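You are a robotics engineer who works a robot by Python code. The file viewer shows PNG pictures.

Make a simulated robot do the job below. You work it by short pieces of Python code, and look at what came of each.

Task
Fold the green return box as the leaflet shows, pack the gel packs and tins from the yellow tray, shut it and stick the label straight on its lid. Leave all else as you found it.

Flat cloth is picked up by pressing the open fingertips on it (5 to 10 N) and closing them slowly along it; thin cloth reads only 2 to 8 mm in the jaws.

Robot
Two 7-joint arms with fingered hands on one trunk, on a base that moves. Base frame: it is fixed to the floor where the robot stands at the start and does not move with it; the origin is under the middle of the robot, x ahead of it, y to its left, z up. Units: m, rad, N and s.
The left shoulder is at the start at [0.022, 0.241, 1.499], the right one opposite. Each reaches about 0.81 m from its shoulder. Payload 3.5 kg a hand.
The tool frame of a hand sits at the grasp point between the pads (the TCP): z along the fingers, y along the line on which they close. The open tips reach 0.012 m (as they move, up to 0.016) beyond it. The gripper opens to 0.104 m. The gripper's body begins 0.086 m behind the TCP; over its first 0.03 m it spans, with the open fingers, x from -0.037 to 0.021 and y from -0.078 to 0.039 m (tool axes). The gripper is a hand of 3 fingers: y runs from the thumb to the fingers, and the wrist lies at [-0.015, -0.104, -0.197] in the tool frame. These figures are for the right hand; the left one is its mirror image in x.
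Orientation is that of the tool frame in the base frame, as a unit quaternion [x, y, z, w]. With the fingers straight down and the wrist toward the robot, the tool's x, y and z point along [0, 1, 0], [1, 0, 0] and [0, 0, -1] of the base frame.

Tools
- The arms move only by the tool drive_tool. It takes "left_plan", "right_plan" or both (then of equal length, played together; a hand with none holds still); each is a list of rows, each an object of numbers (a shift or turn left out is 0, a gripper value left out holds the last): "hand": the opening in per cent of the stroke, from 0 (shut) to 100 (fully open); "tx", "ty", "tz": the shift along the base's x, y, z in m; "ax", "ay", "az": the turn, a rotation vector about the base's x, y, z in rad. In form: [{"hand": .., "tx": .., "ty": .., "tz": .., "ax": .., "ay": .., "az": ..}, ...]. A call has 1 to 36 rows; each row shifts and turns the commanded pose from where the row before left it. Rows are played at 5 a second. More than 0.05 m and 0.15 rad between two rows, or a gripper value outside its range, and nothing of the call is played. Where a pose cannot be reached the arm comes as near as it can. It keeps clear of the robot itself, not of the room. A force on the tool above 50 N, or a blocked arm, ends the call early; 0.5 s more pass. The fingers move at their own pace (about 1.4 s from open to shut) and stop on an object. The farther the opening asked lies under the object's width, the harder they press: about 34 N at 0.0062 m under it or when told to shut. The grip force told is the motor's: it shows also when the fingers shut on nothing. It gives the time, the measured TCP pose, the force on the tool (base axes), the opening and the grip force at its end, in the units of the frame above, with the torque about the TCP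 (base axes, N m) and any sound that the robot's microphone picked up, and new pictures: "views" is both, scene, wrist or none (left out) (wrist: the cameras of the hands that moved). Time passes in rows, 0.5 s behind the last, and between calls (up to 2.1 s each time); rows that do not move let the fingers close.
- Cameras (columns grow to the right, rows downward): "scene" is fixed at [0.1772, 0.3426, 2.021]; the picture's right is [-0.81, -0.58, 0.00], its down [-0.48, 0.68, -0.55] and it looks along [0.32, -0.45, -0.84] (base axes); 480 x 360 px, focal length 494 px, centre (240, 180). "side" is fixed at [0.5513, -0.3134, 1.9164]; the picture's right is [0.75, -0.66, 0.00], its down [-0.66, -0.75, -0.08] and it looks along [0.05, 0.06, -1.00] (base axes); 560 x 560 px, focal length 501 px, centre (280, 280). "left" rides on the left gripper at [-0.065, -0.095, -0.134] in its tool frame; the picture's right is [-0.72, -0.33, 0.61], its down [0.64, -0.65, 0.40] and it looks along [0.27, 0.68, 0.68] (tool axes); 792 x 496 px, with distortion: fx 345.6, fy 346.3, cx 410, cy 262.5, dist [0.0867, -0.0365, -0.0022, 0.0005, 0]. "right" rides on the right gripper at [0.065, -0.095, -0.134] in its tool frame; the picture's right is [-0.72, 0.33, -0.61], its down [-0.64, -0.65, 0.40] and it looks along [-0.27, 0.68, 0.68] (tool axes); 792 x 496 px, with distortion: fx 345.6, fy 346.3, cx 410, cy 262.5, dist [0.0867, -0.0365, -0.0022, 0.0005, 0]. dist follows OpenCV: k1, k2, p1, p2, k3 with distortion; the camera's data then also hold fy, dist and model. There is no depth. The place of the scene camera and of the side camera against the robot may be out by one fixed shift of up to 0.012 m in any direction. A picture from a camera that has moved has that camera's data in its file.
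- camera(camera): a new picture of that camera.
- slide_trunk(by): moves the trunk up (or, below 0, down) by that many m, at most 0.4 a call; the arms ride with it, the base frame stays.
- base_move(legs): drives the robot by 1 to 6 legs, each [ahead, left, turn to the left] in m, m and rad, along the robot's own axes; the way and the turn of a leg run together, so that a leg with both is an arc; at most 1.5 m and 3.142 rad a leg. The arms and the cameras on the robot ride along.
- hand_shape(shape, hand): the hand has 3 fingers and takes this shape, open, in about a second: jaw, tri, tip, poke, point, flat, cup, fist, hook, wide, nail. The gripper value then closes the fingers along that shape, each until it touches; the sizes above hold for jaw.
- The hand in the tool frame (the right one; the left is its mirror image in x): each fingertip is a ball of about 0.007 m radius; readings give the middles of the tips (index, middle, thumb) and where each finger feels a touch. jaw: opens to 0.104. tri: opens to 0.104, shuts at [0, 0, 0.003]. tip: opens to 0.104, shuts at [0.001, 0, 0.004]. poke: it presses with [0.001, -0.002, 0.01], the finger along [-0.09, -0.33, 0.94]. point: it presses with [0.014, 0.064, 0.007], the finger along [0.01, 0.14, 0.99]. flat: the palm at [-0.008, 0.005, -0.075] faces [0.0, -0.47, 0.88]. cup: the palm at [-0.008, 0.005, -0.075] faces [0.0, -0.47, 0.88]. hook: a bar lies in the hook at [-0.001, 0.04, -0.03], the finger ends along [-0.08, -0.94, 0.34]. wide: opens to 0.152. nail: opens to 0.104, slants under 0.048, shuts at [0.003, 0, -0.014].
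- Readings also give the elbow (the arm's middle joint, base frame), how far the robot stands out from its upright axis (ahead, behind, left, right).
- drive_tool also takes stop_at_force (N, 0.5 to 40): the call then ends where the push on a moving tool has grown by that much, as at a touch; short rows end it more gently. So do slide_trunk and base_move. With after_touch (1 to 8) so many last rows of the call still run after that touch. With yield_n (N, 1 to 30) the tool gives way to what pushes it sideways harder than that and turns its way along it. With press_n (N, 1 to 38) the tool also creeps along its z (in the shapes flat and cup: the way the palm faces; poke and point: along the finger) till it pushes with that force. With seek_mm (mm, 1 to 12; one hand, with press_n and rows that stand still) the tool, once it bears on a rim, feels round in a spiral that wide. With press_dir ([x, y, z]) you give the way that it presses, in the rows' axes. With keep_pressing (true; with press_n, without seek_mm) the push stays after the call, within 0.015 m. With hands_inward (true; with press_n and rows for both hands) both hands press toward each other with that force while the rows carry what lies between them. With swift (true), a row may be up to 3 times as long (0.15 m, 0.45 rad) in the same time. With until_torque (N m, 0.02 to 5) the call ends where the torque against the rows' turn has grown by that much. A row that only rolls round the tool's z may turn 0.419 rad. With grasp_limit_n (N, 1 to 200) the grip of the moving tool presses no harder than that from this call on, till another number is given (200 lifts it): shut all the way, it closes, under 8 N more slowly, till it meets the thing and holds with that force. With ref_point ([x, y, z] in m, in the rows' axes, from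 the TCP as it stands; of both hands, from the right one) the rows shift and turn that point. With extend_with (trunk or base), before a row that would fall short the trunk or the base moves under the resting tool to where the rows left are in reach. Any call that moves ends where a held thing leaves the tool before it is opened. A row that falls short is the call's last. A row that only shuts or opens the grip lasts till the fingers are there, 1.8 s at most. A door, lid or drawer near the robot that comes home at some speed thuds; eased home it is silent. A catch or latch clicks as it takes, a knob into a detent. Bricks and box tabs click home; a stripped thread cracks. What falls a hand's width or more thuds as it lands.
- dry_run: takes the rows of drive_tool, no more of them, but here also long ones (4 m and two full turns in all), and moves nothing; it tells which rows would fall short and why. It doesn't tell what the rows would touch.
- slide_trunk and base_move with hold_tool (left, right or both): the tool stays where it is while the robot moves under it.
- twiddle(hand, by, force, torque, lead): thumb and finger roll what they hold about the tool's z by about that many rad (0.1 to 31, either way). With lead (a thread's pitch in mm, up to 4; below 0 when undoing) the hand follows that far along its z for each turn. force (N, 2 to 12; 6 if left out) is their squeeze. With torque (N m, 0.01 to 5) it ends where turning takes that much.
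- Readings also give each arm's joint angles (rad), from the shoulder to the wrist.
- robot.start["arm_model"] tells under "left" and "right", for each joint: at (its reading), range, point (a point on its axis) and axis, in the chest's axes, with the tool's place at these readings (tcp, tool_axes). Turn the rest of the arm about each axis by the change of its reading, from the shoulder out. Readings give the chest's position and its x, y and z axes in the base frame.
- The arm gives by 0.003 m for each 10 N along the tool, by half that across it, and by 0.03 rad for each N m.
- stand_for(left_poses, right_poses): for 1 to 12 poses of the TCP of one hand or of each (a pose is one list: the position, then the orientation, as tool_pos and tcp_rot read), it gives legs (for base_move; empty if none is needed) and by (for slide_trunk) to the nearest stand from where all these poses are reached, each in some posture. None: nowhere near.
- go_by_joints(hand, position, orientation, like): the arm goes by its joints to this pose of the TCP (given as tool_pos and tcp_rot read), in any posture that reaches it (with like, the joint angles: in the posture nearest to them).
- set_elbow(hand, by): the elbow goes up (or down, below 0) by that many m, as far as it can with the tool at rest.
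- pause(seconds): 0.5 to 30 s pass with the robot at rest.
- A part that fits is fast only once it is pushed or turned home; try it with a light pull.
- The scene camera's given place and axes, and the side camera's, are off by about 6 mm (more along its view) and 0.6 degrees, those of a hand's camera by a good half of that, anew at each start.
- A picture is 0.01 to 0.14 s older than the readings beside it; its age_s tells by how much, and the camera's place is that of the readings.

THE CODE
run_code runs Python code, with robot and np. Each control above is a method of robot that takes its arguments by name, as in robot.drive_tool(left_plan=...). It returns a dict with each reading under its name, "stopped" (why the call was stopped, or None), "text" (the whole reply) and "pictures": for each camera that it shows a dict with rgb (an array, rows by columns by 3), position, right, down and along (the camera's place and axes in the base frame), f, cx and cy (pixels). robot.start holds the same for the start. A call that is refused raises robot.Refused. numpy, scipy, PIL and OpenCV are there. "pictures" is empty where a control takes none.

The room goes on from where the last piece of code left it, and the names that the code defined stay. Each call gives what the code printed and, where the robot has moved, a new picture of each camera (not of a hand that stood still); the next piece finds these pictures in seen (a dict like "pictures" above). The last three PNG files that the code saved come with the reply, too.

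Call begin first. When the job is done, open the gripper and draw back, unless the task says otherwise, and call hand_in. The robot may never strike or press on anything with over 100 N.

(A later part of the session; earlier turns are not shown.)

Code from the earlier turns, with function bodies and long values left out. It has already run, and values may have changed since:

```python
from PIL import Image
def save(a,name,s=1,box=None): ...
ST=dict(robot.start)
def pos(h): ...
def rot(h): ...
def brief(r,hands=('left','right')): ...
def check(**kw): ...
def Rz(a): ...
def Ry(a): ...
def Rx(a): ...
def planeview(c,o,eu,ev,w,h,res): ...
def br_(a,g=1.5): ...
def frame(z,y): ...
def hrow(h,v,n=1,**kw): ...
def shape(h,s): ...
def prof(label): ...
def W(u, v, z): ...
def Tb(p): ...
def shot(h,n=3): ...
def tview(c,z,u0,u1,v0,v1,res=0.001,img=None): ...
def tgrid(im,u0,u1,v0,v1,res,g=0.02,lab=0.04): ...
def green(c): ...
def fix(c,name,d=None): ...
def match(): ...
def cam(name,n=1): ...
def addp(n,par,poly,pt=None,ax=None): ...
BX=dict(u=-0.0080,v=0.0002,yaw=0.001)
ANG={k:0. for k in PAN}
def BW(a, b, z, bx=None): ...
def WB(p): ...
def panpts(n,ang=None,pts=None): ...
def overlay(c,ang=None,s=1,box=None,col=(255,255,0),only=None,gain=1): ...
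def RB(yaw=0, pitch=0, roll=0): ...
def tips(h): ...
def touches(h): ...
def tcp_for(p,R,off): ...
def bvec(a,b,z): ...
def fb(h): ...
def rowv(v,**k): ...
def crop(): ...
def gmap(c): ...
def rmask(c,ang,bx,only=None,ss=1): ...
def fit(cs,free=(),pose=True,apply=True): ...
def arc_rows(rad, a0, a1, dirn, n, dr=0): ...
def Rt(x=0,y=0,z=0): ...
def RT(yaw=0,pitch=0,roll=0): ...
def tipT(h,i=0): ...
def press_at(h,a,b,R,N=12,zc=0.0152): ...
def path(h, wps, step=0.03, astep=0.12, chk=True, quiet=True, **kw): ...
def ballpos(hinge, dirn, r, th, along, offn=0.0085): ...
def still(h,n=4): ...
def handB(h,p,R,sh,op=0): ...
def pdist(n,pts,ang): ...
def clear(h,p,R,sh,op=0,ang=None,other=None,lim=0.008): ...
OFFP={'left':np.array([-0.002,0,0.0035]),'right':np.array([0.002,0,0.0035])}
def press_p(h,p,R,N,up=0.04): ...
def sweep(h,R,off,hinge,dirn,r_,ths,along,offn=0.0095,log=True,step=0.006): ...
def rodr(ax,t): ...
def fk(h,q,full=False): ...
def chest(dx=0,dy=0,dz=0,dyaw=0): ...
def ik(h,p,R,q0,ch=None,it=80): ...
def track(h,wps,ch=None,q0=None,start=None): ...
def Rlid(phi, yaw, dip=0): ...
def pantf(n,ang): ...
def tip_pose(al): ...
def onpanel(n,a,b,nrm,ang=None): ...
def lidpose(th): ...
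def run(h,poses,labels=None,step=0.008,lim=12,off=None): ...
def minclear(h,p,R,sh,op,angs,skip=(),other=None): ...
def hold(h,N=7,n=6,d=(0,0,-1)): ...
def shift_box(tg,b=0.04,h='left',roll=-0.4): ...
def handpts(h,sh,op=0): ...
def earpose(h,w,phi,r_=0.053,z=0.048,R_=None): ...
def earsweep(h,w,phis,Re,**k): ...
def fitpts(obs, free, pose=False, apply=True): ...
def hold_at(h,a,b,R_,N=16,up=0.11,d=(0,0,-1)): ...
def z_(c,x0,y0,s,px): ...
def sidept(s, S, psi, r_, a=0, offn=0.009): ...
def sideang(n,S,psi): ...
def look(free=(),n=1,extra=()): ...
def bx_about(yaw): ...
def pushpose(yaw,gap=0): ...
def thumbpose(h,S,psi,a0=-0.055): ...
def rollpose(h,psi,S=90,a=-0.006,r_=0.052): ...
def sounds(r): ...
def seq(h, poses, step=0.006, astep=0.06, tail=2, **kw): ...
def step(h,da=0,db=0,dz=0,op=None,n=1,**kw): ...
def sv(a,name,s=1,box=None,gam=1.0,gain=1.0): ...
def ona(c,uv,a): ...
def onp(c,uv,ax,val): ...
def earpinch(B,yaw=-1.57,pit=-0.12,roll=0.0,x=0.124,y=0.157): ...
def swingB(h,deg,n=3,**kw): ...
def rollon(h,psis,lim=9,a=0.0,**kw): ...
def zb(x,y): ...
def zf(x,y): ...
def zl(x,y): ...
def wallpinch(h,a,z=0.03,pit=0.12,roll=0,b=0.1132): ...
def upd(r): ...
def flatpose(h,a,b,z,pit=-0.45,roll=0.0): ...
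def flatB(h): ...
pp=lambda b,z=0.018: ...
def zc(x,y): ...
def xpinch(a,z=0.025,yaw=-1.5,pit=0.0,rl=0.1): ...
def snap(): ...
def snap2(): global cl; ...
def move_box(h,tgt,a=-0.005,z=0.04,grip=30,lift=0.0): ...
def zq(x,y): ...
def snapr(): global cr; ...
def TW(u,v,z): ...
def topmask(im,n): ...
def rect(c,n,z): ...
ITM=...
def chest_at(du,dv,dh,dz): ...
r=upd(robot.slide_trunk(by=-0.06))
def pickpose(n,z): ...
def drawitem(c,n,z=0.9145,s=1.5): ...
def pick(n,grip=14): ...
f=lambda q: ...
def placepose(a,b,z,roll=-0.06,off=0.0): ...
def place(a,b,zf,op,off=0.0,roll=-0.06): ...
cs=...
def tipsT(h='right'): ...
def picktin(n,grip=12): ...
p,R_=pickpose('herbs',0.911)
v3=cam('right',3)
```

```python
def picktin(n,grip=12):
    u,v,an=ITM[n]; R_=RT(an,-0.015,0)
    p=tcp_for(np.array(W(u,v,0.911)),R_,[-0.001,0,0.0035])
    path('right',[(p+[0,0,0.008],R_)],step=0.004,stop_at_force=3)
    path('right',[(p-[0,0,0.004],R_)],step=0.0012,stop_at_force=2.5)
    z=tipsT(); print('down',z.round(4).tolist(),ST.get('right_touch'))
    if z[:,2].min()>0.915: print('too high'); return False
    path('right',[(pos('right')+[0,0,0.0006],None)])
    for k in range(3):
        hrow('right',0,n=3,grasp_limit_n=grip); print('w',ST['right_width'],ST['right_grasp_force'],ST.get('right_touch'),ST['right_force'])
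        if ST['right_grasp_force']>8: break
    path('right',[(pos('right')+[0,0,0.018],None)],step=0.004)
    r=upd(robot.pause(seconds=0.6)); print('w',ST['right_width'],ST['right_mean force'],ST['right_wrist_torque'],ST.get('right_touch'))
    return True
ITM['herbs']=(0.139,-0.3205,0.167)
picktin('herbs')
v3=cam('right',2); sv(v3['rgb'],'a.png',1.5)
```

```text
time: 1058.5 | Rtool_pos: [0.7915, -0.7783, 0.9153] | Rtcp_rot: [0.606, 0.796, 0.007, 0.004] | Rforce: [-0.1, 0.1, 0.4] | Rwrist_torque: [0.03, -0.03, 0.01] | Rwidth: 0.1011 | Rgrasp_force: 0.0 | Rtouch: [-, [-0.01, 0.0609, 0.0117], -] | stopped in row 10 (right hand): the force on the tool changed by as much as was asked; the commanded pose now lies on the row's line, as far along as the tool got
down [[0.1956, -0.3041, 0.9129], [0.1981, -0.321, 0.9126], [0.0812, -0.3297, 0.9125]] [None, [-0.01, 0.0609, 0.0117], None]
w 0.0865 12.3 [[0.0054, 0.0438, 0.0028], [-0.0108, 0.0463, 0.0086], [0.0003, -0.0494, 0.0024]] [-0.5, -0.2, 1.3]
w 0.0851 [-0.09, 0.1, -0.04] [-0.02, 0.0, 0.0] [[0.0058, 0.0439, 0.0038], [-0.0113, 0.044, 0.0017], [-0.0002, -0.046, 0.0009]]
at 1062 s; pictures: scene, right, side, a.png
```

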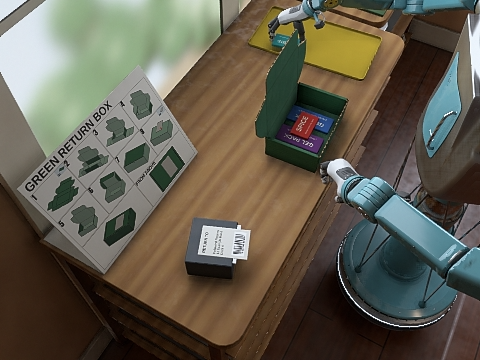

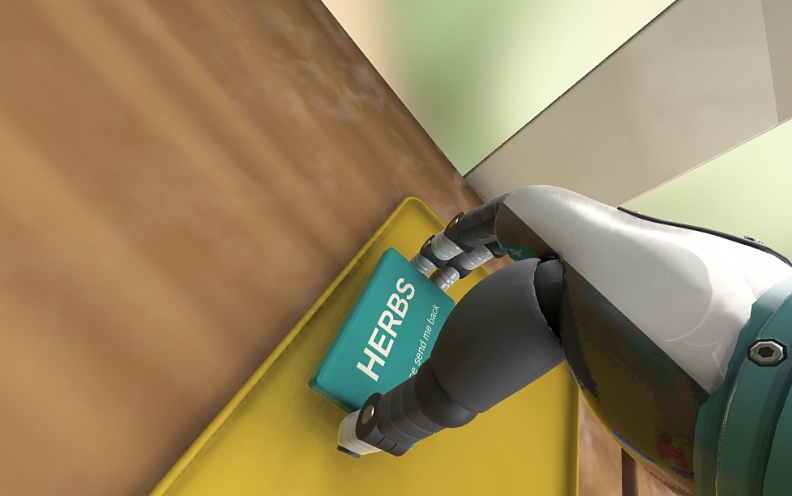

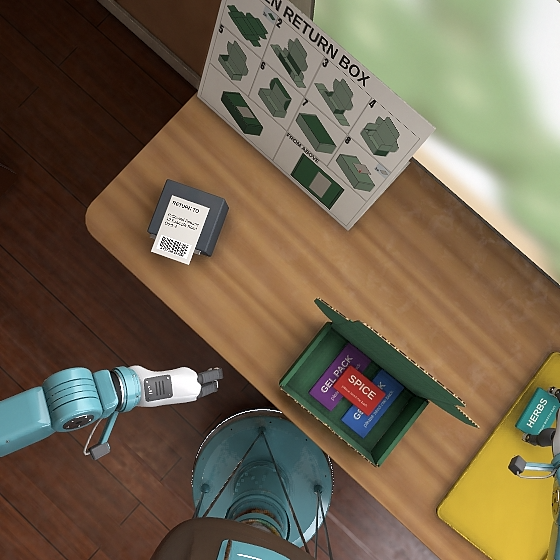

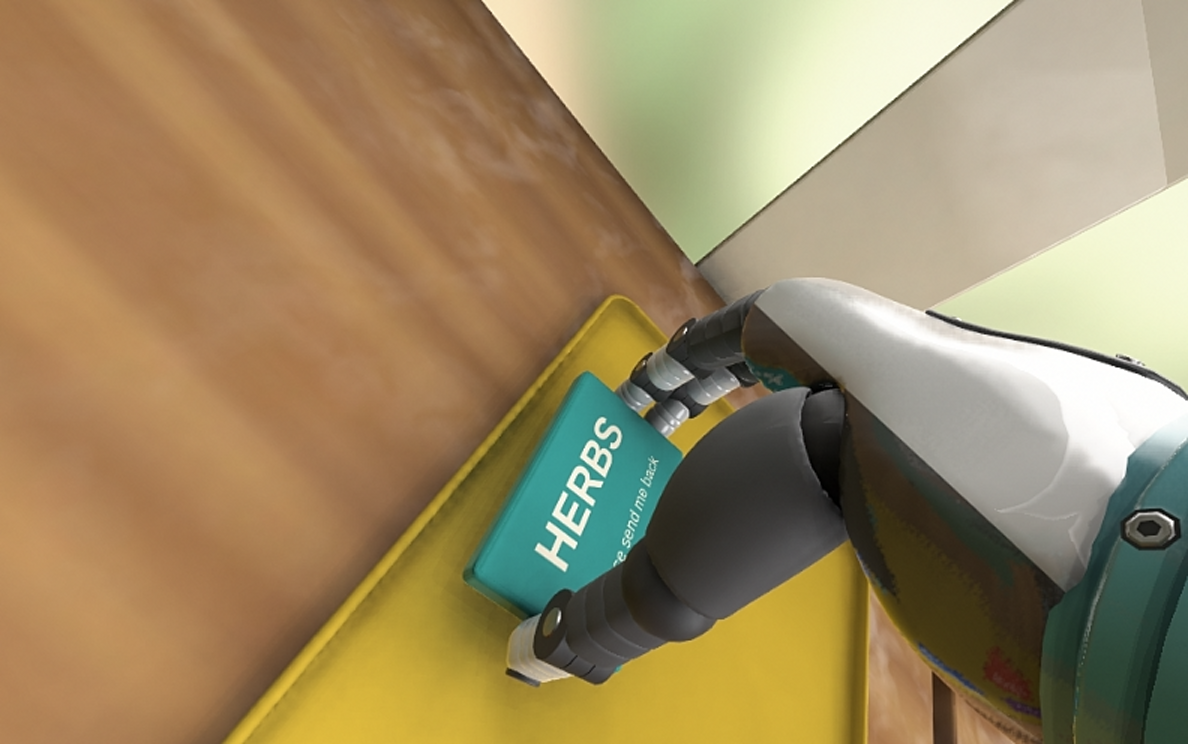

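```python
path('right',[(pos('right')+[0,0,0.06],None),(TW(0.02,-0.38,0.11),RT(0.7,0))],step=0.02,astep=0.1); print(ST['right_width'],ST['right_force'])
if ST['right_width']>0.08:
    path('right',[placepose(-0.01,-0.28,0.12,-0.03),placepose(0.004,-0.008,0.12,-0.03),placepose(0.008,-0.008,0.07,-0.03)],step=0.02,astep=0.1); print(ST['right_width'],ST['right_force'])
    if ST['right_width']>0.08: place(0.008,-0.008,0.0225,98,roll=-0.03)
v3=cam('right',2); sv(v3['rgb'],'a.png',1.5,None,0.7,1.4)
```

```text
0.0851 [0.7, 0.5, -0.8]
0.0845 [0.4, 0.0, -1.2]
time: 1074.7 | Rtool_pos: [0.5626, -0.5136, 0.936] | Rtcp_rot: [-0.085, 0.996, 0.0, 0.015] | Rforce: [0.2, 0.7, 1.4] | Rwrist_torque: [0.04, 0.0, -0.04] | Rwidth: 0.0845 | Rgrasp_force: 12.3 | Rtouch: [[0.0059, 0.043, 0.0035], [-0.0108, 0.0437, 0.004], [-0.0007, -0.0468, 0.0008]] | stopped in row 8 (right hand): the force on the tool changed by as much as was asked; the commanded pose now lies on the row's line, as far along as the tool got
[[ 0.0015  0.0403  0.0314]
 [ 0.0192  0.0403  0.0318]
 [ 0.0084 -0.0598  0.0333]] [0.3 0.7 1.4]
at 1079 s; pictures: scene, right, side, a.png
```

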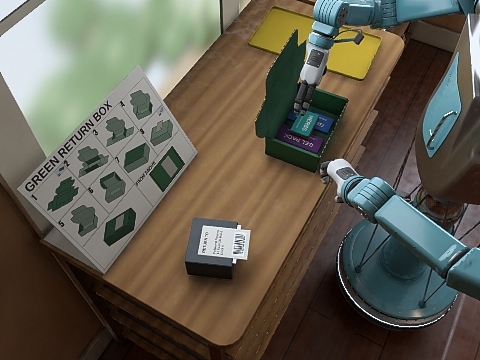

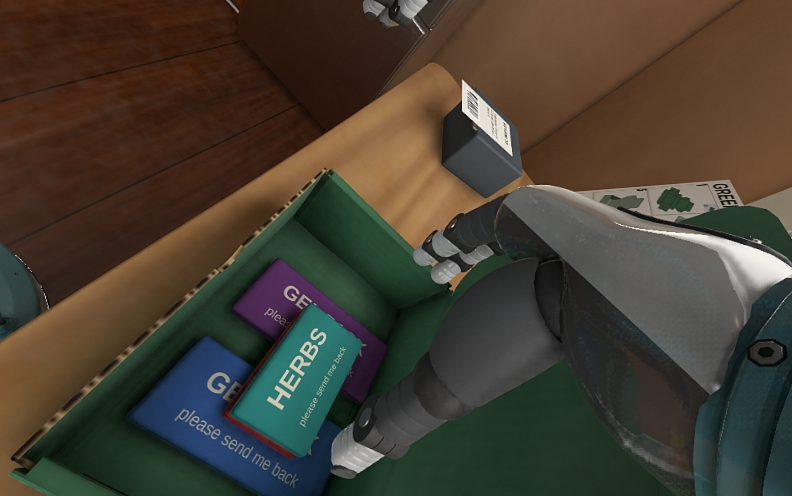

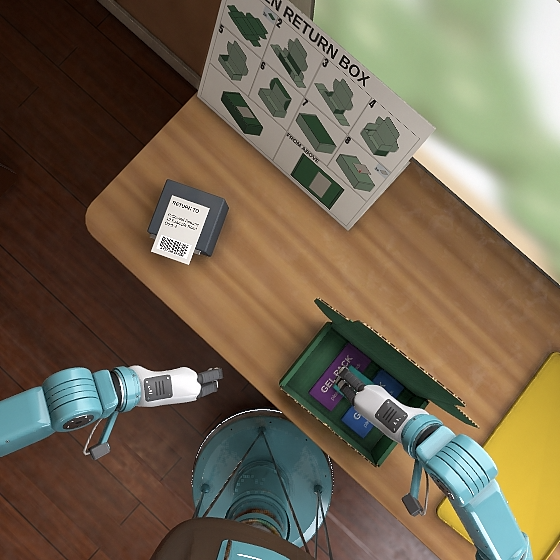

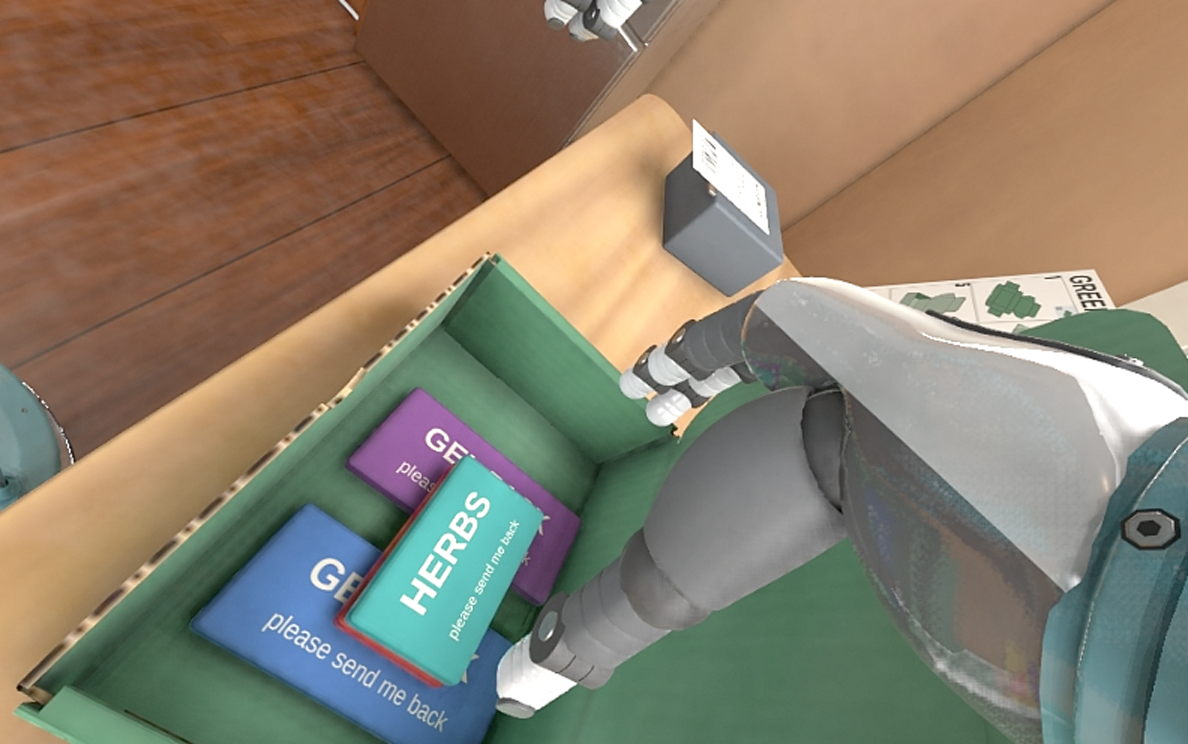

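```python
path('right',[placepose(-0.03,-0.1,0.14,0),(TW(-0.14,-0.28,0.16),RT(1.0,0))],step=0.03)
hrow('right',35)
r=upd(robot.slide_trunk(by=0.10)); print(r['stopped'])
r=upd(robot.base_move(legs=[[0,0,-0.245],[-0.04,0,0],[0,0.135,0]])); print(r['stopped'],ST['robot x, y, heading'],Tb([*ST['robot x, y, heading'][:2],0]),Tb(chest()[0]),Tb(pos('left')),Tb(pos('right')))
cs=look(('B','F','lid'),2,extra=('right','left'))
save(overlay(cs[3],s=1.5),'a.png'); save(overlay(cs[2],s=1.5),'b.png')
```

```text
DRY: right hand would fall short: row 9, 10 (row 9: joint 4 at its end (1 is at the shoulder); short by 0.015 m and 0.052 rad; the last pose is in reach with the trunk moved by 0.1 m; with extend_with the robot looks for a place from which the rows are in reach)
right fingertips at the last pose, as now bent (base frame): [[0.532, -0.715, 1.056], [0.547, -0.722, 1.055], [0.485, -0.821, 1.058]]
Traceback (most recent call last):
  File "code167", line 1, in <module>
    path('right',[placepose(-0.03,-0.1,0.14,0),(TW(-0.14,-0.28,0.16),RT(1.0,0))],step=0.03)
    ~~~~^^^^^^^^^^^^^^^^^^^^^^^^^^^^^^^^^^^^^^^^^^^^^^^^^^^^^^^^^^^^^^^^^^^^^^^^^^^^^^^^^^^
  File "code33", line 12, in path
    if chk and not check(**{h+'_plan':rows[:36]}): raise Exception('dry run short')
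                                                   ^^^^^^^^^^^^^^^^^^^^^^^^^^^^^^^^
Exception: dry run short
at 1079 s; pictures: scene, side
```

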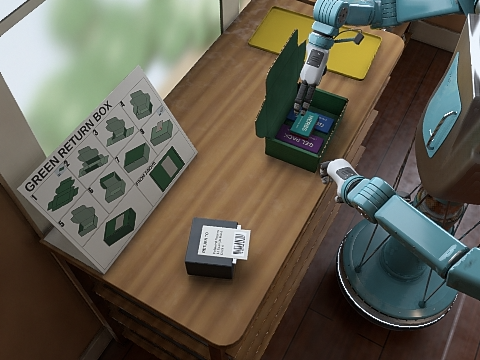

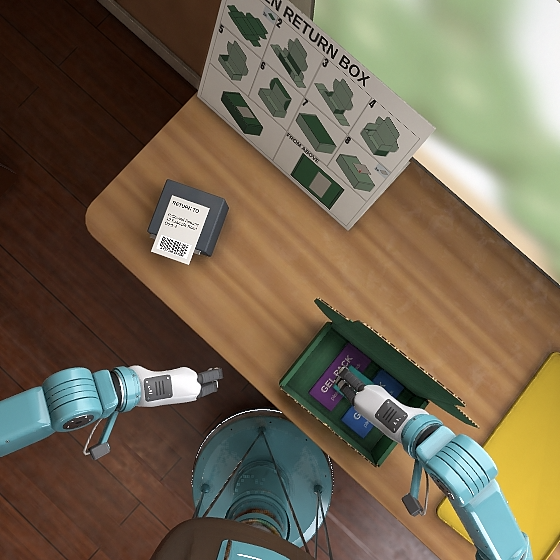

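```python
import inspect
r=upd(robot.slide_trunk(by=0.10)); brief(r)
print(Tb(pos('left')),Tb(pos('right')))
path('right',[(TW(-0.08,-0.26,0.25),None)])
print(Tb(pos('right')))
```

```text
time: 1080.9 | Ltool_pos: [0.3644, -0.2964, 1.1394] | Ltcp_rot: [0.878, 0.469, 0.05, 0.087] | Lforce: [-0.9, -0.1, -0.1] | Lwrist_torque: [0.07, 0.02, 0.0] | Lwidth: 0.0363 | Lgrasp_force: 0.1 | Rtool_pos: [0.5618, -0.5146, 1.1412] | Rtcp_rot: [-0.085, 0.996, 0.001, 0.018] | Rforce: [-1.0, -0.6, -0.6] | Rwrist_torque: [-0.02, 0.0, 0.02] | Rwidth: 0.0998 | Rgrasp_force: 0.1
[-0.2355  0.2044  1.1394] [-0.062  -0.0333  1.1412]
[-0.0813 -0.2581  1.1502]
at 1083 s; pictures: scene, right, left, side
```

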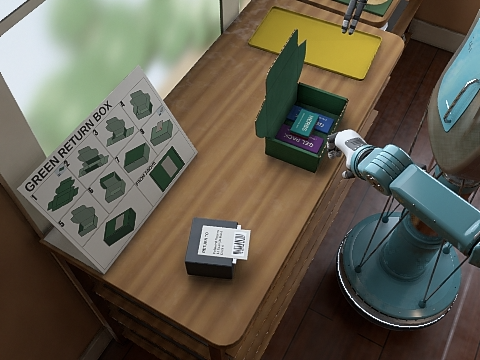

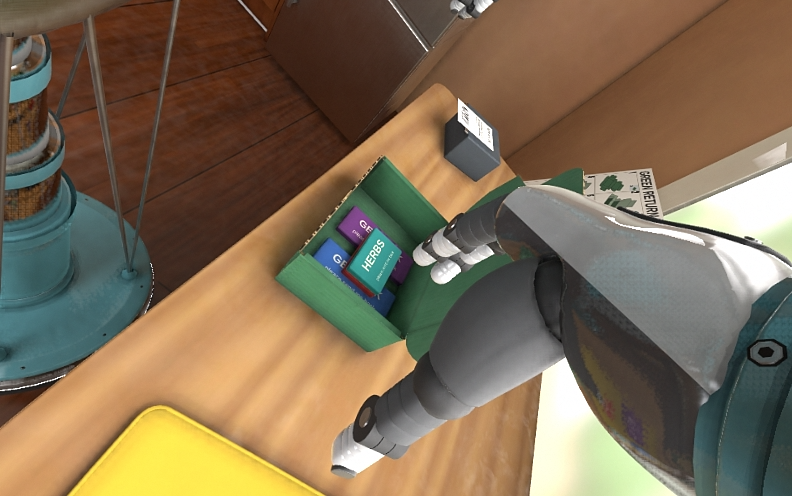

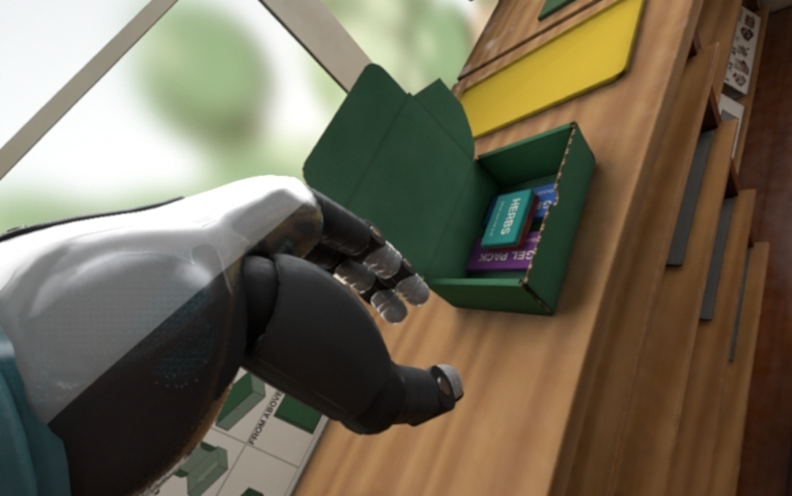

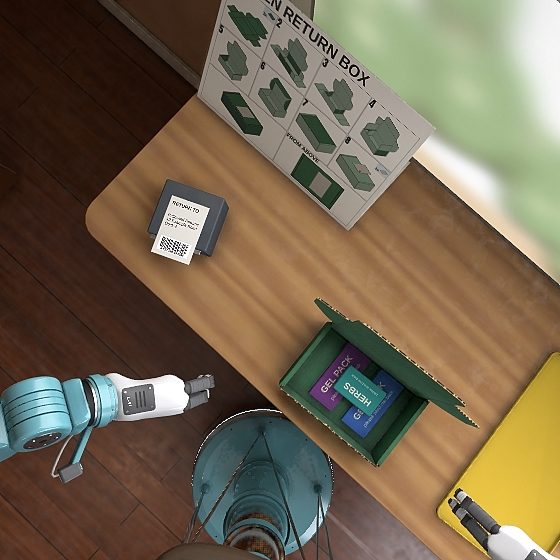

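```python
hrow('right',35)
r=upd(robot.base_move(legs=[[0,0,-0.245],[-0.04,0,0],[0,0.125,0]])); brief(r)
print(Tb(pos('left')),Tb(pos('right')))
print({k:ST[k] for k in ST if 'base' in k or 'chest' in k})
cs=look(free=['B','lid','tuck','wL','wR'],n=3,extra=('left','right'))
print(BX,{k:round(float(v),1) for k,v in ANG.items()})
save(overlay(cs[0],s=3,box=(240,260,500,500)),'a.png') if False else None
from PIL import Image
Image.fromarray(overlay(cs[0],s=3,box=(240,260,500,500),gain=1.3)).save('a.png')
Image.fromarray(overlay(cs[1],s=4,box=(220,10,390,190),gain=1.5)).save('b.png')
```

```text
time: 1087.9 | Ltool_pos: [0.3876, -0.2471, 1.1408] | Ltcp_rot: [0.929, 0.357, 0.039, 0.092] | Lforce: [-0.6, 0.2, 0.1] | Lwrist_torque: [0.01, 0.02, 0.01] | Lwidth: 0.0363 | Lgrasp_force: 0.0 | Rtool_pos: [0.4774, -0.7277, 1.1506] | Rtcp_rot: [0.039, 0.999, -0.001, 0.017] | Rforce: [0.3, 0.2, 1.3] | Rwrist_torque: [0.01, 0.01, -0.01] | Rwidth: 0.0361 | Rgrasp_force: 0.1
[-0.2072  0.251   1.1408] [-0.1683 -0.2364  1.1506]
{'chest position': [0.0863, -0.5545, 1.3778], 'chest axes': [[0.986, 0.164, -0.0309], [-0.164, 0.9865, 0.0006], [0.0306, 0.0045, 0.9995]]}
{'u': -0.0708, 'v': -0.0246, 'yaw': 0.0661} {'B': 86.7, 'lid': -0.0, 'tuck': -0.3, 'wL': 0.5, 'wR': 0.9} -50587 -50587
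{'u': np.float64(-0.07084720902366415), 'v': np.float64(-0.0246080307229347), 'yaw': np.float64(0.06612132210288714)} {'base': 0.0, 'F': 86.2, 'B': 86.7, 'lid': -0.0, 'tuck': -0.3, 'eFL': 87.0, 'eBL': 86.0, 'SL': 90.0, 'TL': 90.0, 'IL': 90.0, 'wL': 0.5, 'eFR': 90.0, 'eBR': 91.0, 'SR': 90.0, 'TR': 90.0, 'IR': 90.0, 'wR': 0.9, 'tilt': 0.0}
at 1088 s; pictures: scene, right, left, side, a.png, b.png
```

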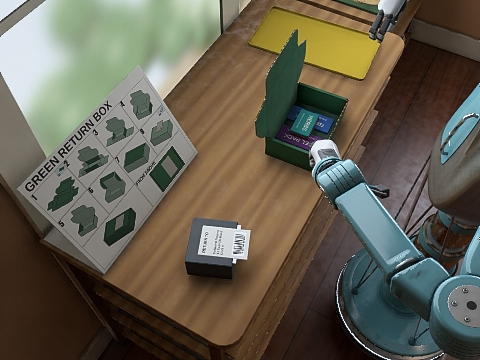

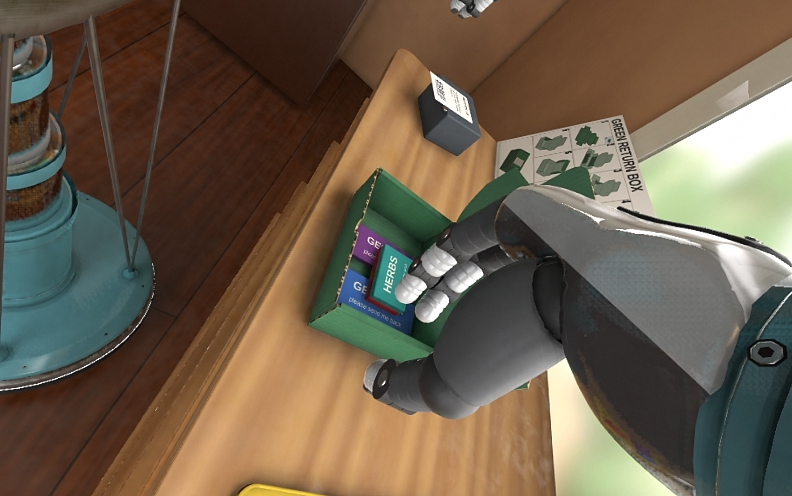

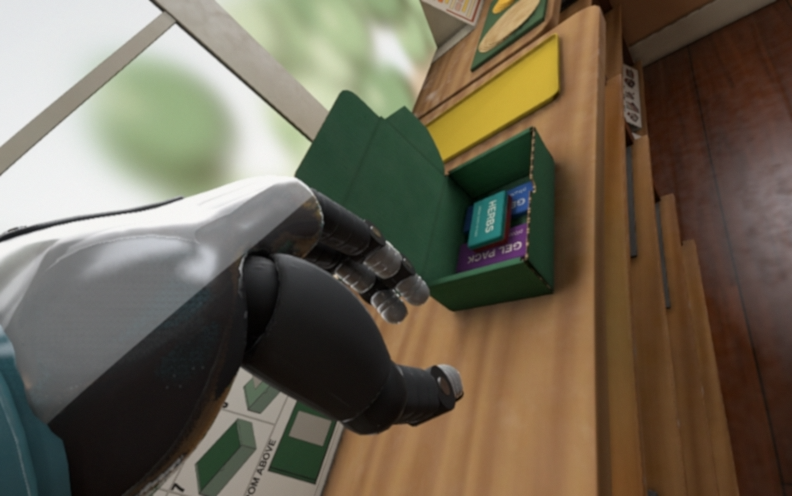

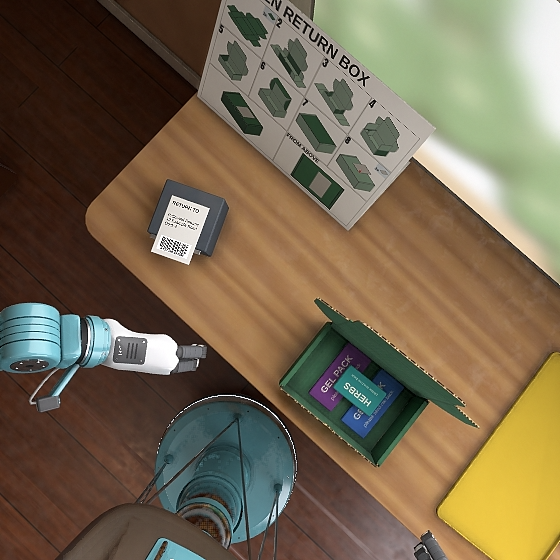

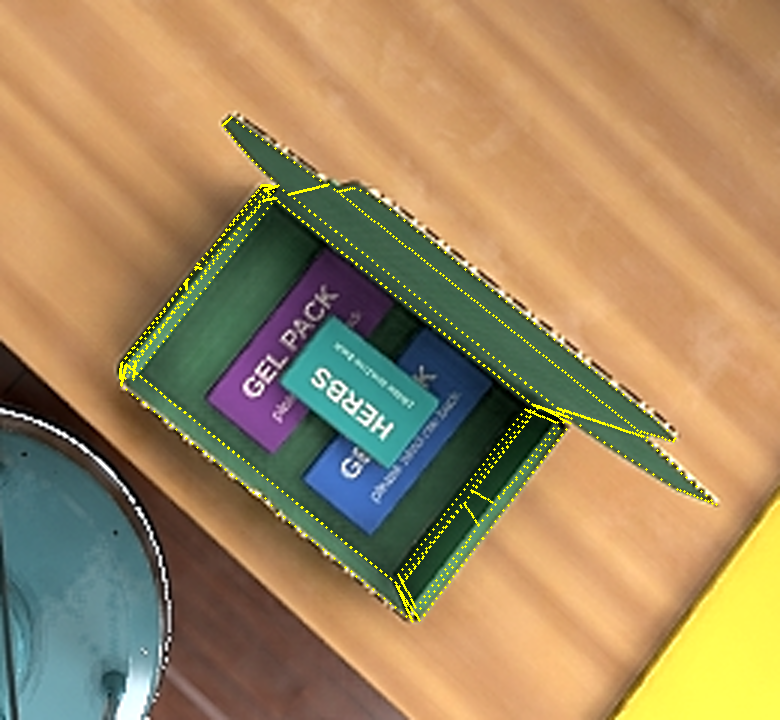

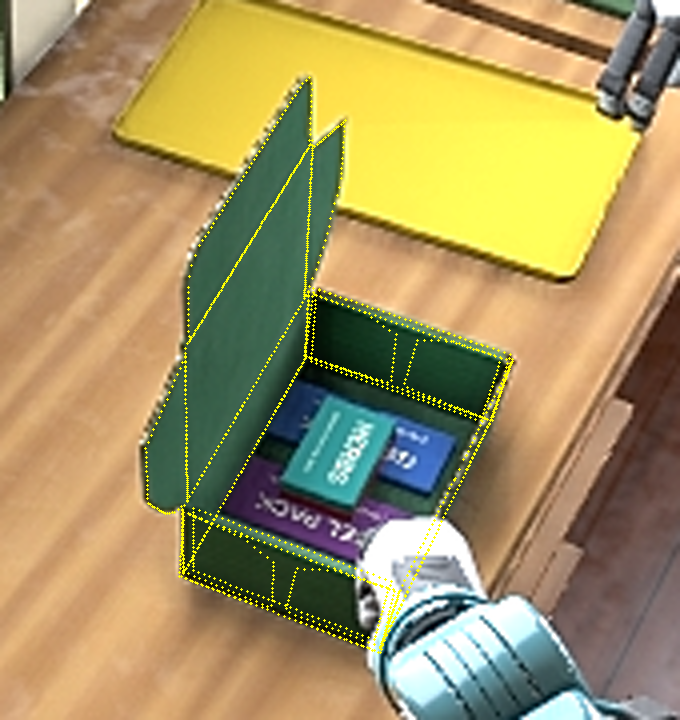

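```python
def wingball(s,th,r=0.048,z=0.165):
    # th deg; s=+1 left wing
    c=panpts('lid',None,[(0.144+(z-0.07),s*0.105)])[0]
    t=np.radians(th); w=np.array([-np.sin(t),s*np.cos(t),0]); n=np.array([np.cos(t),s*np.sin(t),0])
    return c+r*w+0.0085*n
def wingpose(h,th,r=0.048,z=0.165,pit=-0.4,yaw=None):
    s=1 if h=='left' else -1
    if yaw is None: yaw=np.interp(th,[0,120],[1.5,1.3])
    R_=RB(-s*yaw,pit,0)
    return tcp_for(BW(*wingball(s,th,r,z)),R_,OFFP[h]),R_
def tuckpinch(h,b,dep=0.03,pit=0.0):
    q=panpts('tuck',None,[(0.353-dep,b)])[0]
    R_=RB(0,pit,0)
    return tcp_for(BW(*q),R_,[0,0,0.0035]),R_
print(panpts('tuck'))
for bh in (0.0,0.03,0.05,0.07):
    ph,Rh=tuckpinch('right',bh,0.03,-0.06)
    print('bh',bh,clear('right',ph,Rh,'jaw',30,lim=0.004))
    oth=handB('right',ph,Rh,'jaw',0)
    for th in (-10,0,40,80,100,120,130):
        p,R_=wingpose('left',th); A=dict(ANG,wL=max(th,0))
        print('   ',th,clear('left',p,R_,'poke',0,A,oth,lim=0.004))
print(track('right',[(tuckpinch('right',0.04)[0]+[0,0,0.06],tuckpinch('right',0.04)[1]),tuckpinch('right',0.04)]))
print(track('left',[wingpose('left',th) for th in (-10,40,80,120)]))
```

```text
[[ 0.0865 -0.099   0.2161]
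 [ 0.0865  0.099   0.2161]
 [ 0.0895  0.099   0.262 ]
 [ 0.0903  0.094   0.275 ]
 [ 0.0907  0.081   0.28  ]
 [ 0.0907 -0.081   0.28  ]
 [ 0.0903 -0.094   0.275 ]
 [ 0.0895 -0.099   0.262 ]]
bh 0.0 []
    -10 ['idx1-wL 2.2']
    0 ['idx1-wL -5.5']
    40 ['idx1-wL -5.3']
    80 ['idx1-wL -3.3']
    100 ['idx1-wL -2.1']
    120 ['idx1-wL -1.1']
    130 ['idx1-wL -0.5']
bh 0.03 []
    -10 ['idx1-wL 2.2']
    0 ['idx1-wL -5.5']
    40 ['idx1-wL -5.3']
    80 ['idx1-wL -3.3']
    100 ['idx1-wL -2.1']
    120 ['idx1-wL -1.1']
    130 ['idx1-wL -0.5']
bh 0.05 []
    -10 ['idx1-wL 2.2']
    0 ['idx1-wL -5.5']
    40 ['idx1-wL -5.3']
    80 ['idx1-wL -3.3']
    100 ['idx1-wL -2.1']
    120 ['idx1-wL -1.1']
    130 ['idx1-wL -0.5', 'mid0-OTHER.thb1 21.9']
bh 0.07 []
    -10 ['idx1-wL 2.2']
    0 ['idx1-wL -5.5']
    40 ['idx1-wL -5.3']
    80 ['idx1-wL -3.3']
    100 ['idx1-wL -2.1']
    120 ['idx1-wL -1.1', 'mid0-OTHER.thb1 13.0']
    130 ['idx1-wL -0.5', 'mid0-OTHER.thb1 5.0']
  err 0.000 [ 1.26 -0.01 -0.92  1.33  0.46 -1.69  0.89] elbow [-0.22 -0.22  1.29]
  err 0.000 [ 1.15  0.02 -0.98  1.33  0.4  -1.59  0.92] elbow [-0.23 -0.23  1.26]
[ 1.1529  0.0161 -0.9773  1.3289  0.4003 -1.5923  0.9239]
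  err 0.000 [ 1.14  0.26 -0.76  0.47  1.84 -1.38 -1.6 ] elbow [-0.26  0.29  1.26]
  err 0.000 [ 0.91  0.48 -0.75  1.08  1.81 -1.2  -1.28] elbow [-0.31  0.35  1.22]
  err 0.000 [ 0.82  0.53 -0.78  1.31  1.74 -1.05 -1.09] elbow [-0.33  0.37  1.2 ]
  err 0.000 [ 0.82  0.5  -0.82  1.39  1.63 -0.94 -0.94] elbow [-0.33  0.36  1.2 ]
[ 0.8174  0.4986 -0.8229  1.3855  1.6333 -0.937  -0.9384]
at 1088 s; pictures: none, as the robot has not moved
```

```python
def wingpose(h,th,r=0.048,z=0.165,pit=-0.4,yaw=None,roll=0):
    s=1 if h=='left' else -1
    if yaw is None: yaw=np.interp(th,[0,120],[1.5,1.3])
    R_=RB(-s*yaw,pit,s*roll)
    return tcp_for(BW(*wingball(s,th,r,z)),R_,OFFP[h]),R_
ph,Rh=tuckpinch('right',0.04,0.03,-0.06); oth=handB('right',ph,Rh,'jaw',0)
q0=np.array([1.14,0.26,-0.76,0.47,1.84,-1.38,-1.6])
for th in (0,60,120):
  for pit in (-0.4,-0.7):
    for yaw in (1.3,1.5):
      for roll in (-0.2,0,0.2):
        p,R_=wingpose('left',th,pit=pit,yaw=yaw,roll=roll); A=dict(ANG,wL=max(th,0))
        q,e,el=ik('left',p,R_,q0)
        print(th,pit,yaw,roll,'e %.3f'%e,q.round(2)[[3,5,6]],clear('left',p,R_,'poke',0,A,oth,lim=0.004))
```

```text
0 -0.4 1.3 -0.2 e 0.000 [ 0.68 -1.27 -1.25] ['idx1-wL -0.4']
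0 -0.4 1.3 0 e 0.000 [ 1.   -1.11 -1.24] ['idx1-wL -5.4']
0 -0.4 1.3 0.2 e 0.000 [ 1.21 -0.96 -1.28] ['idx1-wL -9.2']
0 -0.4 1.5 -0.2 e 0.012 [ 0.2  -1.49 -1.57] ['idx1-wL -0.5']
0 -0.4 1.5 0 e 0.000 [ 0.61 -1.36 -1.54] ['idx1-wL -5.5']
0 -0.4 1.5 0.2 e 0.000 [ 0.95 -1.2  -1.55] ['idx1-wL -9.6']
0 -0.7 1.3 -0.2 e 0.000 [ 0.6  -1.29 -1.48] ['idx1-wL -2.3']
0 -0.7 1.3 0 e 0.000 [ 0.83 -1.18 -1.57] ['idx1-wL -6.6']
0 -0.7 1.3 0.2 e 0.000 [ 1.   -1.09 -1.69] ['idx1-wL -8.6']
0 -0.7 1.5 -0.2 e 0.020 [ 0.2  -1.52 -1.69] ['idx1-wL -1.1']
0 -0.7 1.5 0 e 0.007 [ 0.2  -1.51 -1.88] ['idx1-wL -5.5']
0 -0.7 1.5 0.2 e 0.000 [ 0.53 -1.41 -1.93] ['idx1-wL -9.5']
60 -0.4 1.3 -0.2 e 0.000 [ 1.13 -1.15 -1.02] ['idx1-wL -1.1']
60 -0.4 1.3 0 e 0.000 [ 1.33 -1.01 -1.06] ['idx1-wL -4.7']
60 -0.4 1.3 0.2 e 0.000 [ 1.49 -0.87 -1.1 ] ['idx1-wL -8.3']
60 -0.4 1.5 -0.2 e 0.000 [ 0.82 -1.39 -1.26] ['idx1-wL -1.5']
60 -0.4 1.5 0 e 0.000 [ 1.09 -1.24 -1.3 ] ['idx1-wL -4.3']
60 -0.4 1.5 0.2 e 0.000 [ 1.29 -1.09 -1.37] ['idx1-wL -7.1']
60 -0.7 1.3 -0.2 e 0.000 [ 1.08 -1.13 -1.29] ['idx2-wL 0.0']
60 -0.7 1.3 0 e 0.000 [ 1.21 -1.04 -1.42] ['idx2-wL 0.0']
60 -0.7 1.3 0.2 e 0.000 [ 1.32 -0.96 -1.56] ['idx1-wL -2.6']
60 -0.7 1.5 -0.2 e 0.000 [ 0.69 -1.42 -1.48] ['idx2-wL 0.0']
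60 -0.7 1.5 0 e 0.000 [ 0.89 -1.33 -1.59] ['idx2-wL 0.0']
60 -0.7 1.5 0.2 e 0.000 [ 1.05 -1.24 -1.72] ['idx1-wL -1.0']
120 -0.4 1.3 -0.2 e 0.000 [ 1.2  -1.07 -0.92] ['mid1-wL -5.7']
120 -0.4 1.3 0 e 0.000 [ 1.38 -0.93 -0.94] ['idx1-wL -1.1']
120 -0.4 1.3 0.2 e 0.000 [ 1.54 -0.81 -0.95] ['idx1-wL -0.2']
120 -0.4 1.5 -0.2 e 0.000 [ 0.92 -1.3  -1.17] ['mid0-tuck 2.6', 'mid1-wL -6.3']
120 -0.4 1.5 0 e 0.000 [ 1.16 -1.15 -1.2 ] ['idx1-wL -0.6']
120 -0.4 1.5 0.2 e 0.000 [ 1.35 -1.01 -1.26] ['idx2-wL -0.0']
120 -0.7 1.3 -0.2 e 0.000 [ 1.17 -1.02 -1.22] ['mid1-wL -1.1']
120 -0.7 1.3 0 e 0.000 [ 1.29 -0.94 -1.34] ['idx2-wL -0.0']
120 -0.7 1.3 0.2 e 0.000 [ 1.39 -0.86 -1.47] ['idx2-wL -0.0']
120 -0.7 1.5 -0.2 e 0.000 [ 0.84 -1.31 -1.4 ] ['mid1-wL -3.3']
120 -0.7 1.5 0 e 0.000 [ 1.01 -1.22 -1.51] ['idx2-wL -0.0']
120 -0.7 1.5 0.2 e 0.000 [ 1.14 -1.14 -1.65] ['idx2-wL -0.0']
at 1088 s; pictures: none, as the robot has not moved
```

```python
def wp(h,th,r=0.048,z=0.165):
    return wingpose(h,th,r,z,pit=np.interp(th,[0,60,120],[-0.5,-0.6,-0.65]),yaw=1.3,roll=np.interp(th,[0,60,120],[-0.2,-0.1,0]))
ph,Rh=tuckpinch('right',0.04,0.03,-0.06)
path('right',[(BW(-0.03,-0.12,0.33),RB(0.6,-0.06)),(ph+[0,0,0.075],Rh)])
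shape('left','poke'); hrow('left',0)
p0,R0w=wp('left',-18)
path('left',[(BW(-0.03,0.25,0.19),R0w),(p0+bvec(0,0.06,0.01),R0w),(p0,R0w)])
print(tips('left'),tips('right'))
```

```text
DRY: left hand would fall short: row 9 (row 9: the arm is stretched; short by 0.004 m and 0.0 rad; another posture of the arm reaches the last pose; with extend_with the robot looks for a place from which the rows are in reach)
left fingertips at the last pose, as now bent (base frame): [[0.632, -0.342, 1.067], [0.638, -0.31, 1.106], [0.624, -0.32, 1.103]]
Traceback (most recent call last):
  File "code174", line 7, in <module>
    path('left',[(BW(-0.03,0.25,0.19),R0w),(p0+bvec(0,0.06,0.01),R0w),(p0,R0w)])
    ~~~~^^^^^^^^^^^^^^^^^^^^^^^^^^^^^^^^^^^^^^^^^^^^^^^^^^^^^^^^^^^^^^^^^^^^^^^^
  File "code33", line 12, in path
    if chk and not check(**{h+'_plan':rows[:36]}): raise Exception('dry run short')
                                                   ^^^^^^^^^^^^^^^^^^^^^^^^^^^^^^^^
Exception: dry run short
at 1094 s; pictures: scene, right, left, side
```

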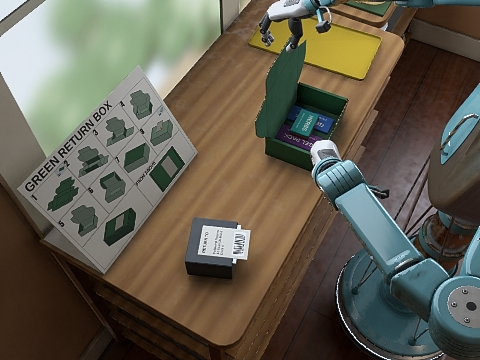

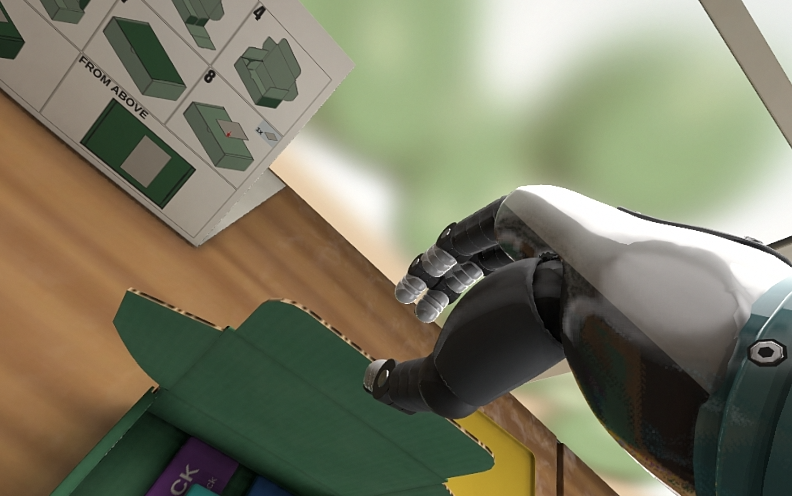

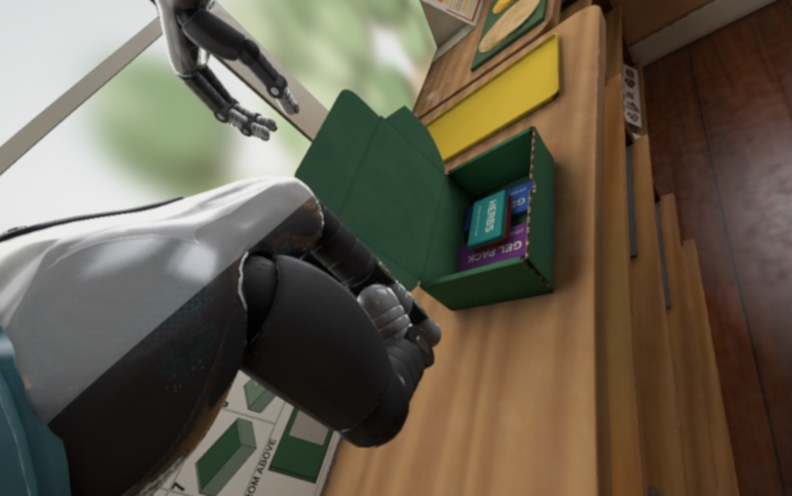

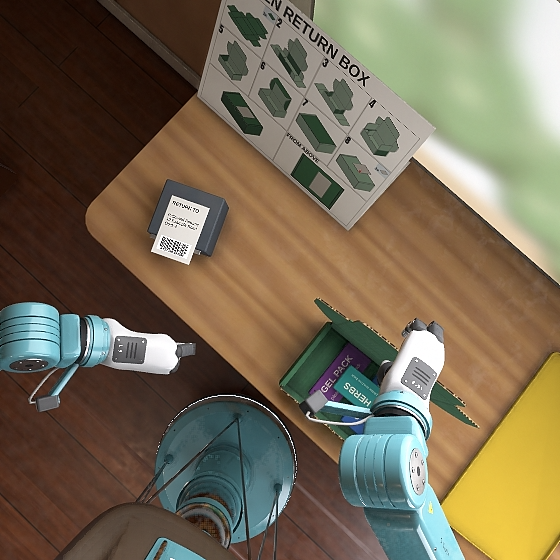

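```python
r=upd(robot.base_move(legs=[[0.04,0,0]]))
path('right',[(ph+[0,0,0.075],Rh)])
path('left',[(BW(-0.03,0.25,0.19),R0w),(p0+bvec(0,0.05,0.01),R0w),(p0,R0w)])
print(tips('left'),tips('right'))
print(ST['left_joint angles'],ST['right_joint angles'])
cs=look(free=['B','lid','tuck','wL','wR'],n=2,extra=('right',))
Image.fromarray(overlay(cs[2],s=1.5,gain=1.3)).save('a.png')
```

```text
[[0.108  0.1475 0.1684]
 [0.1193 0.1797 0.2061]
 [0.104  0.1735 0.2056]] [[0.1123 0.046  0.3266]
 [0.1111 0.0293 0.3269]
 [0.0593 0.0399 0.3236]]
[0.929, 0.473, -0.803, 0.948, 1.997, -1.15, -1.204] [1.325, 0.113, -1.082, 1.6, 0.578, -1.766, 1.114]
{'u': -0.0702, 'v': -0.0247, 'yaw': 0.0624} {'B': 86.5, 'lid': -0.2, 'tuck': 0.1, 'wL': 1.9, 'wR': 1.9} -58282 -58282
at 1098 s; pictures: scene, left, side, a.png
```

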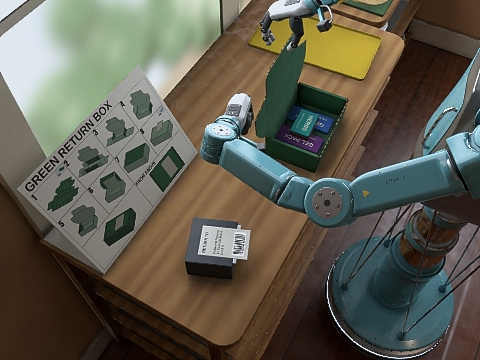

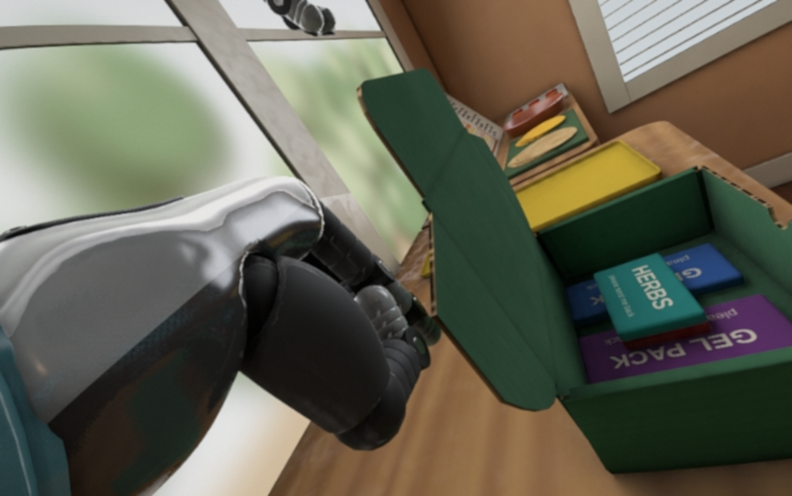

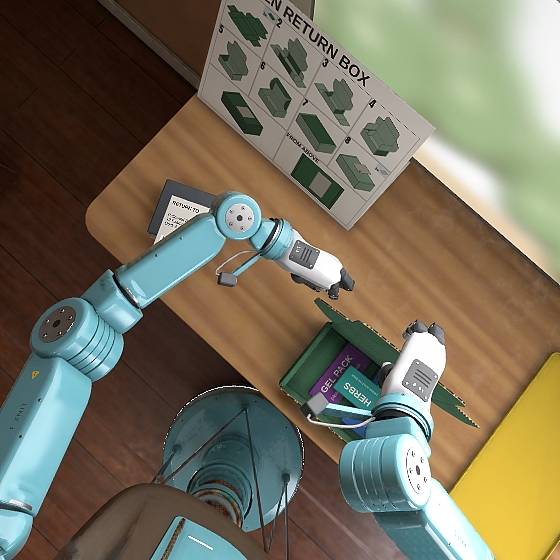

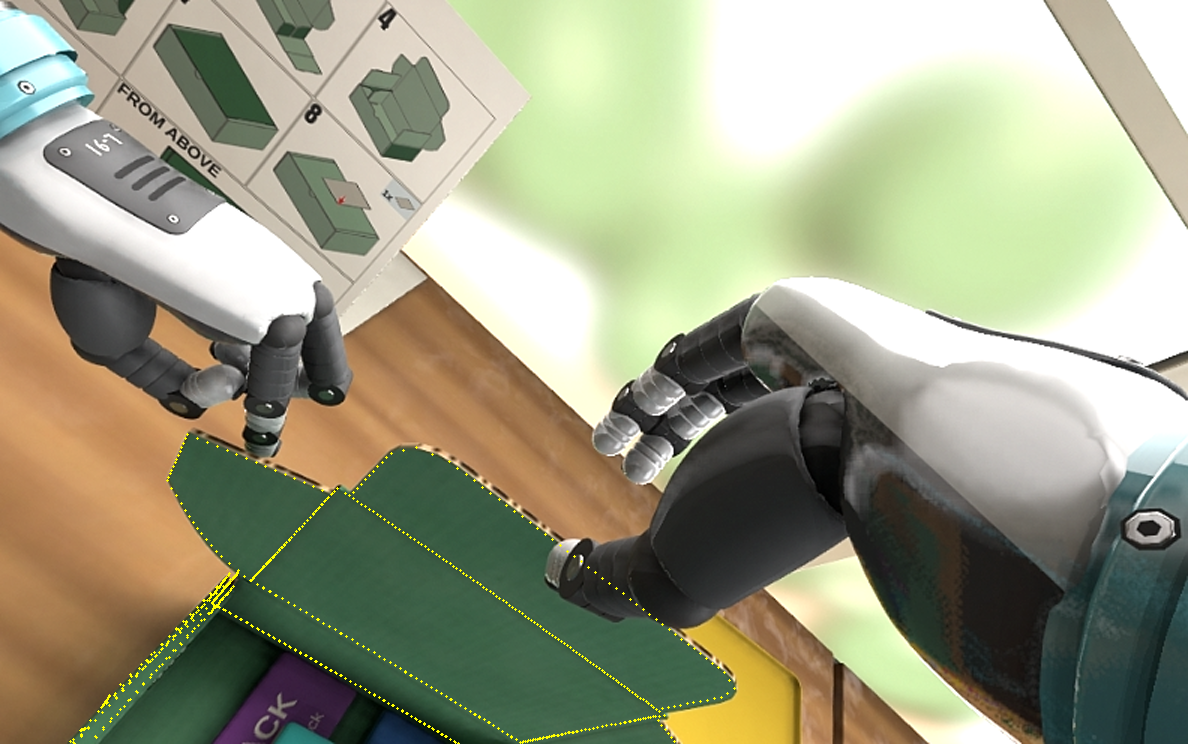

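```python
ANG['wL']=0;ANG['wR']=0
ph,Rh=tuckpinch('right',0.04,0.03,-0.06)
path('right',[(ph+[0,0,0.04],Rh)],step=0.02)
path('right',[(ph,Rh)],step=0.008,stop_at_force=3)
print(tips('right'),fb('right').round(1))
hrow('right',0,n=3,grasp_limit_n=30)
print(tips('right'),fb('right').round(1),ST['right_grasp_force'],ST.get('right_touch'))
step('right',dz=-0.0015)
```

```text
[[0.1169 0.0453 0.2495]
 [0.1156 0.0286 0.2498]
 [0.0639 0.0396 0.2469]] [-0.7 -0.8  0.8]
[[0.0949 0.0441 0.2496]
 [0.0942 0.029  0.2485]
 [0.0826 0.0398 0.2495]] [ 0.1 -0.1  0.2] 30.0 [[0.0052, 0.0, 0.0031], [-0.0085, -0.0005, 0.0028], [0.0013, -0.0032, 0.0013]]
F [-0.1 -0.   0.4] oth [-0.2 -0.4  0.1] w 0.0 g 29.9 fing [0.0947 0.036  0.2486] thumb [0.0828 0.0398 0.2493]
at 1104 s; pictures: scene, right, side
```

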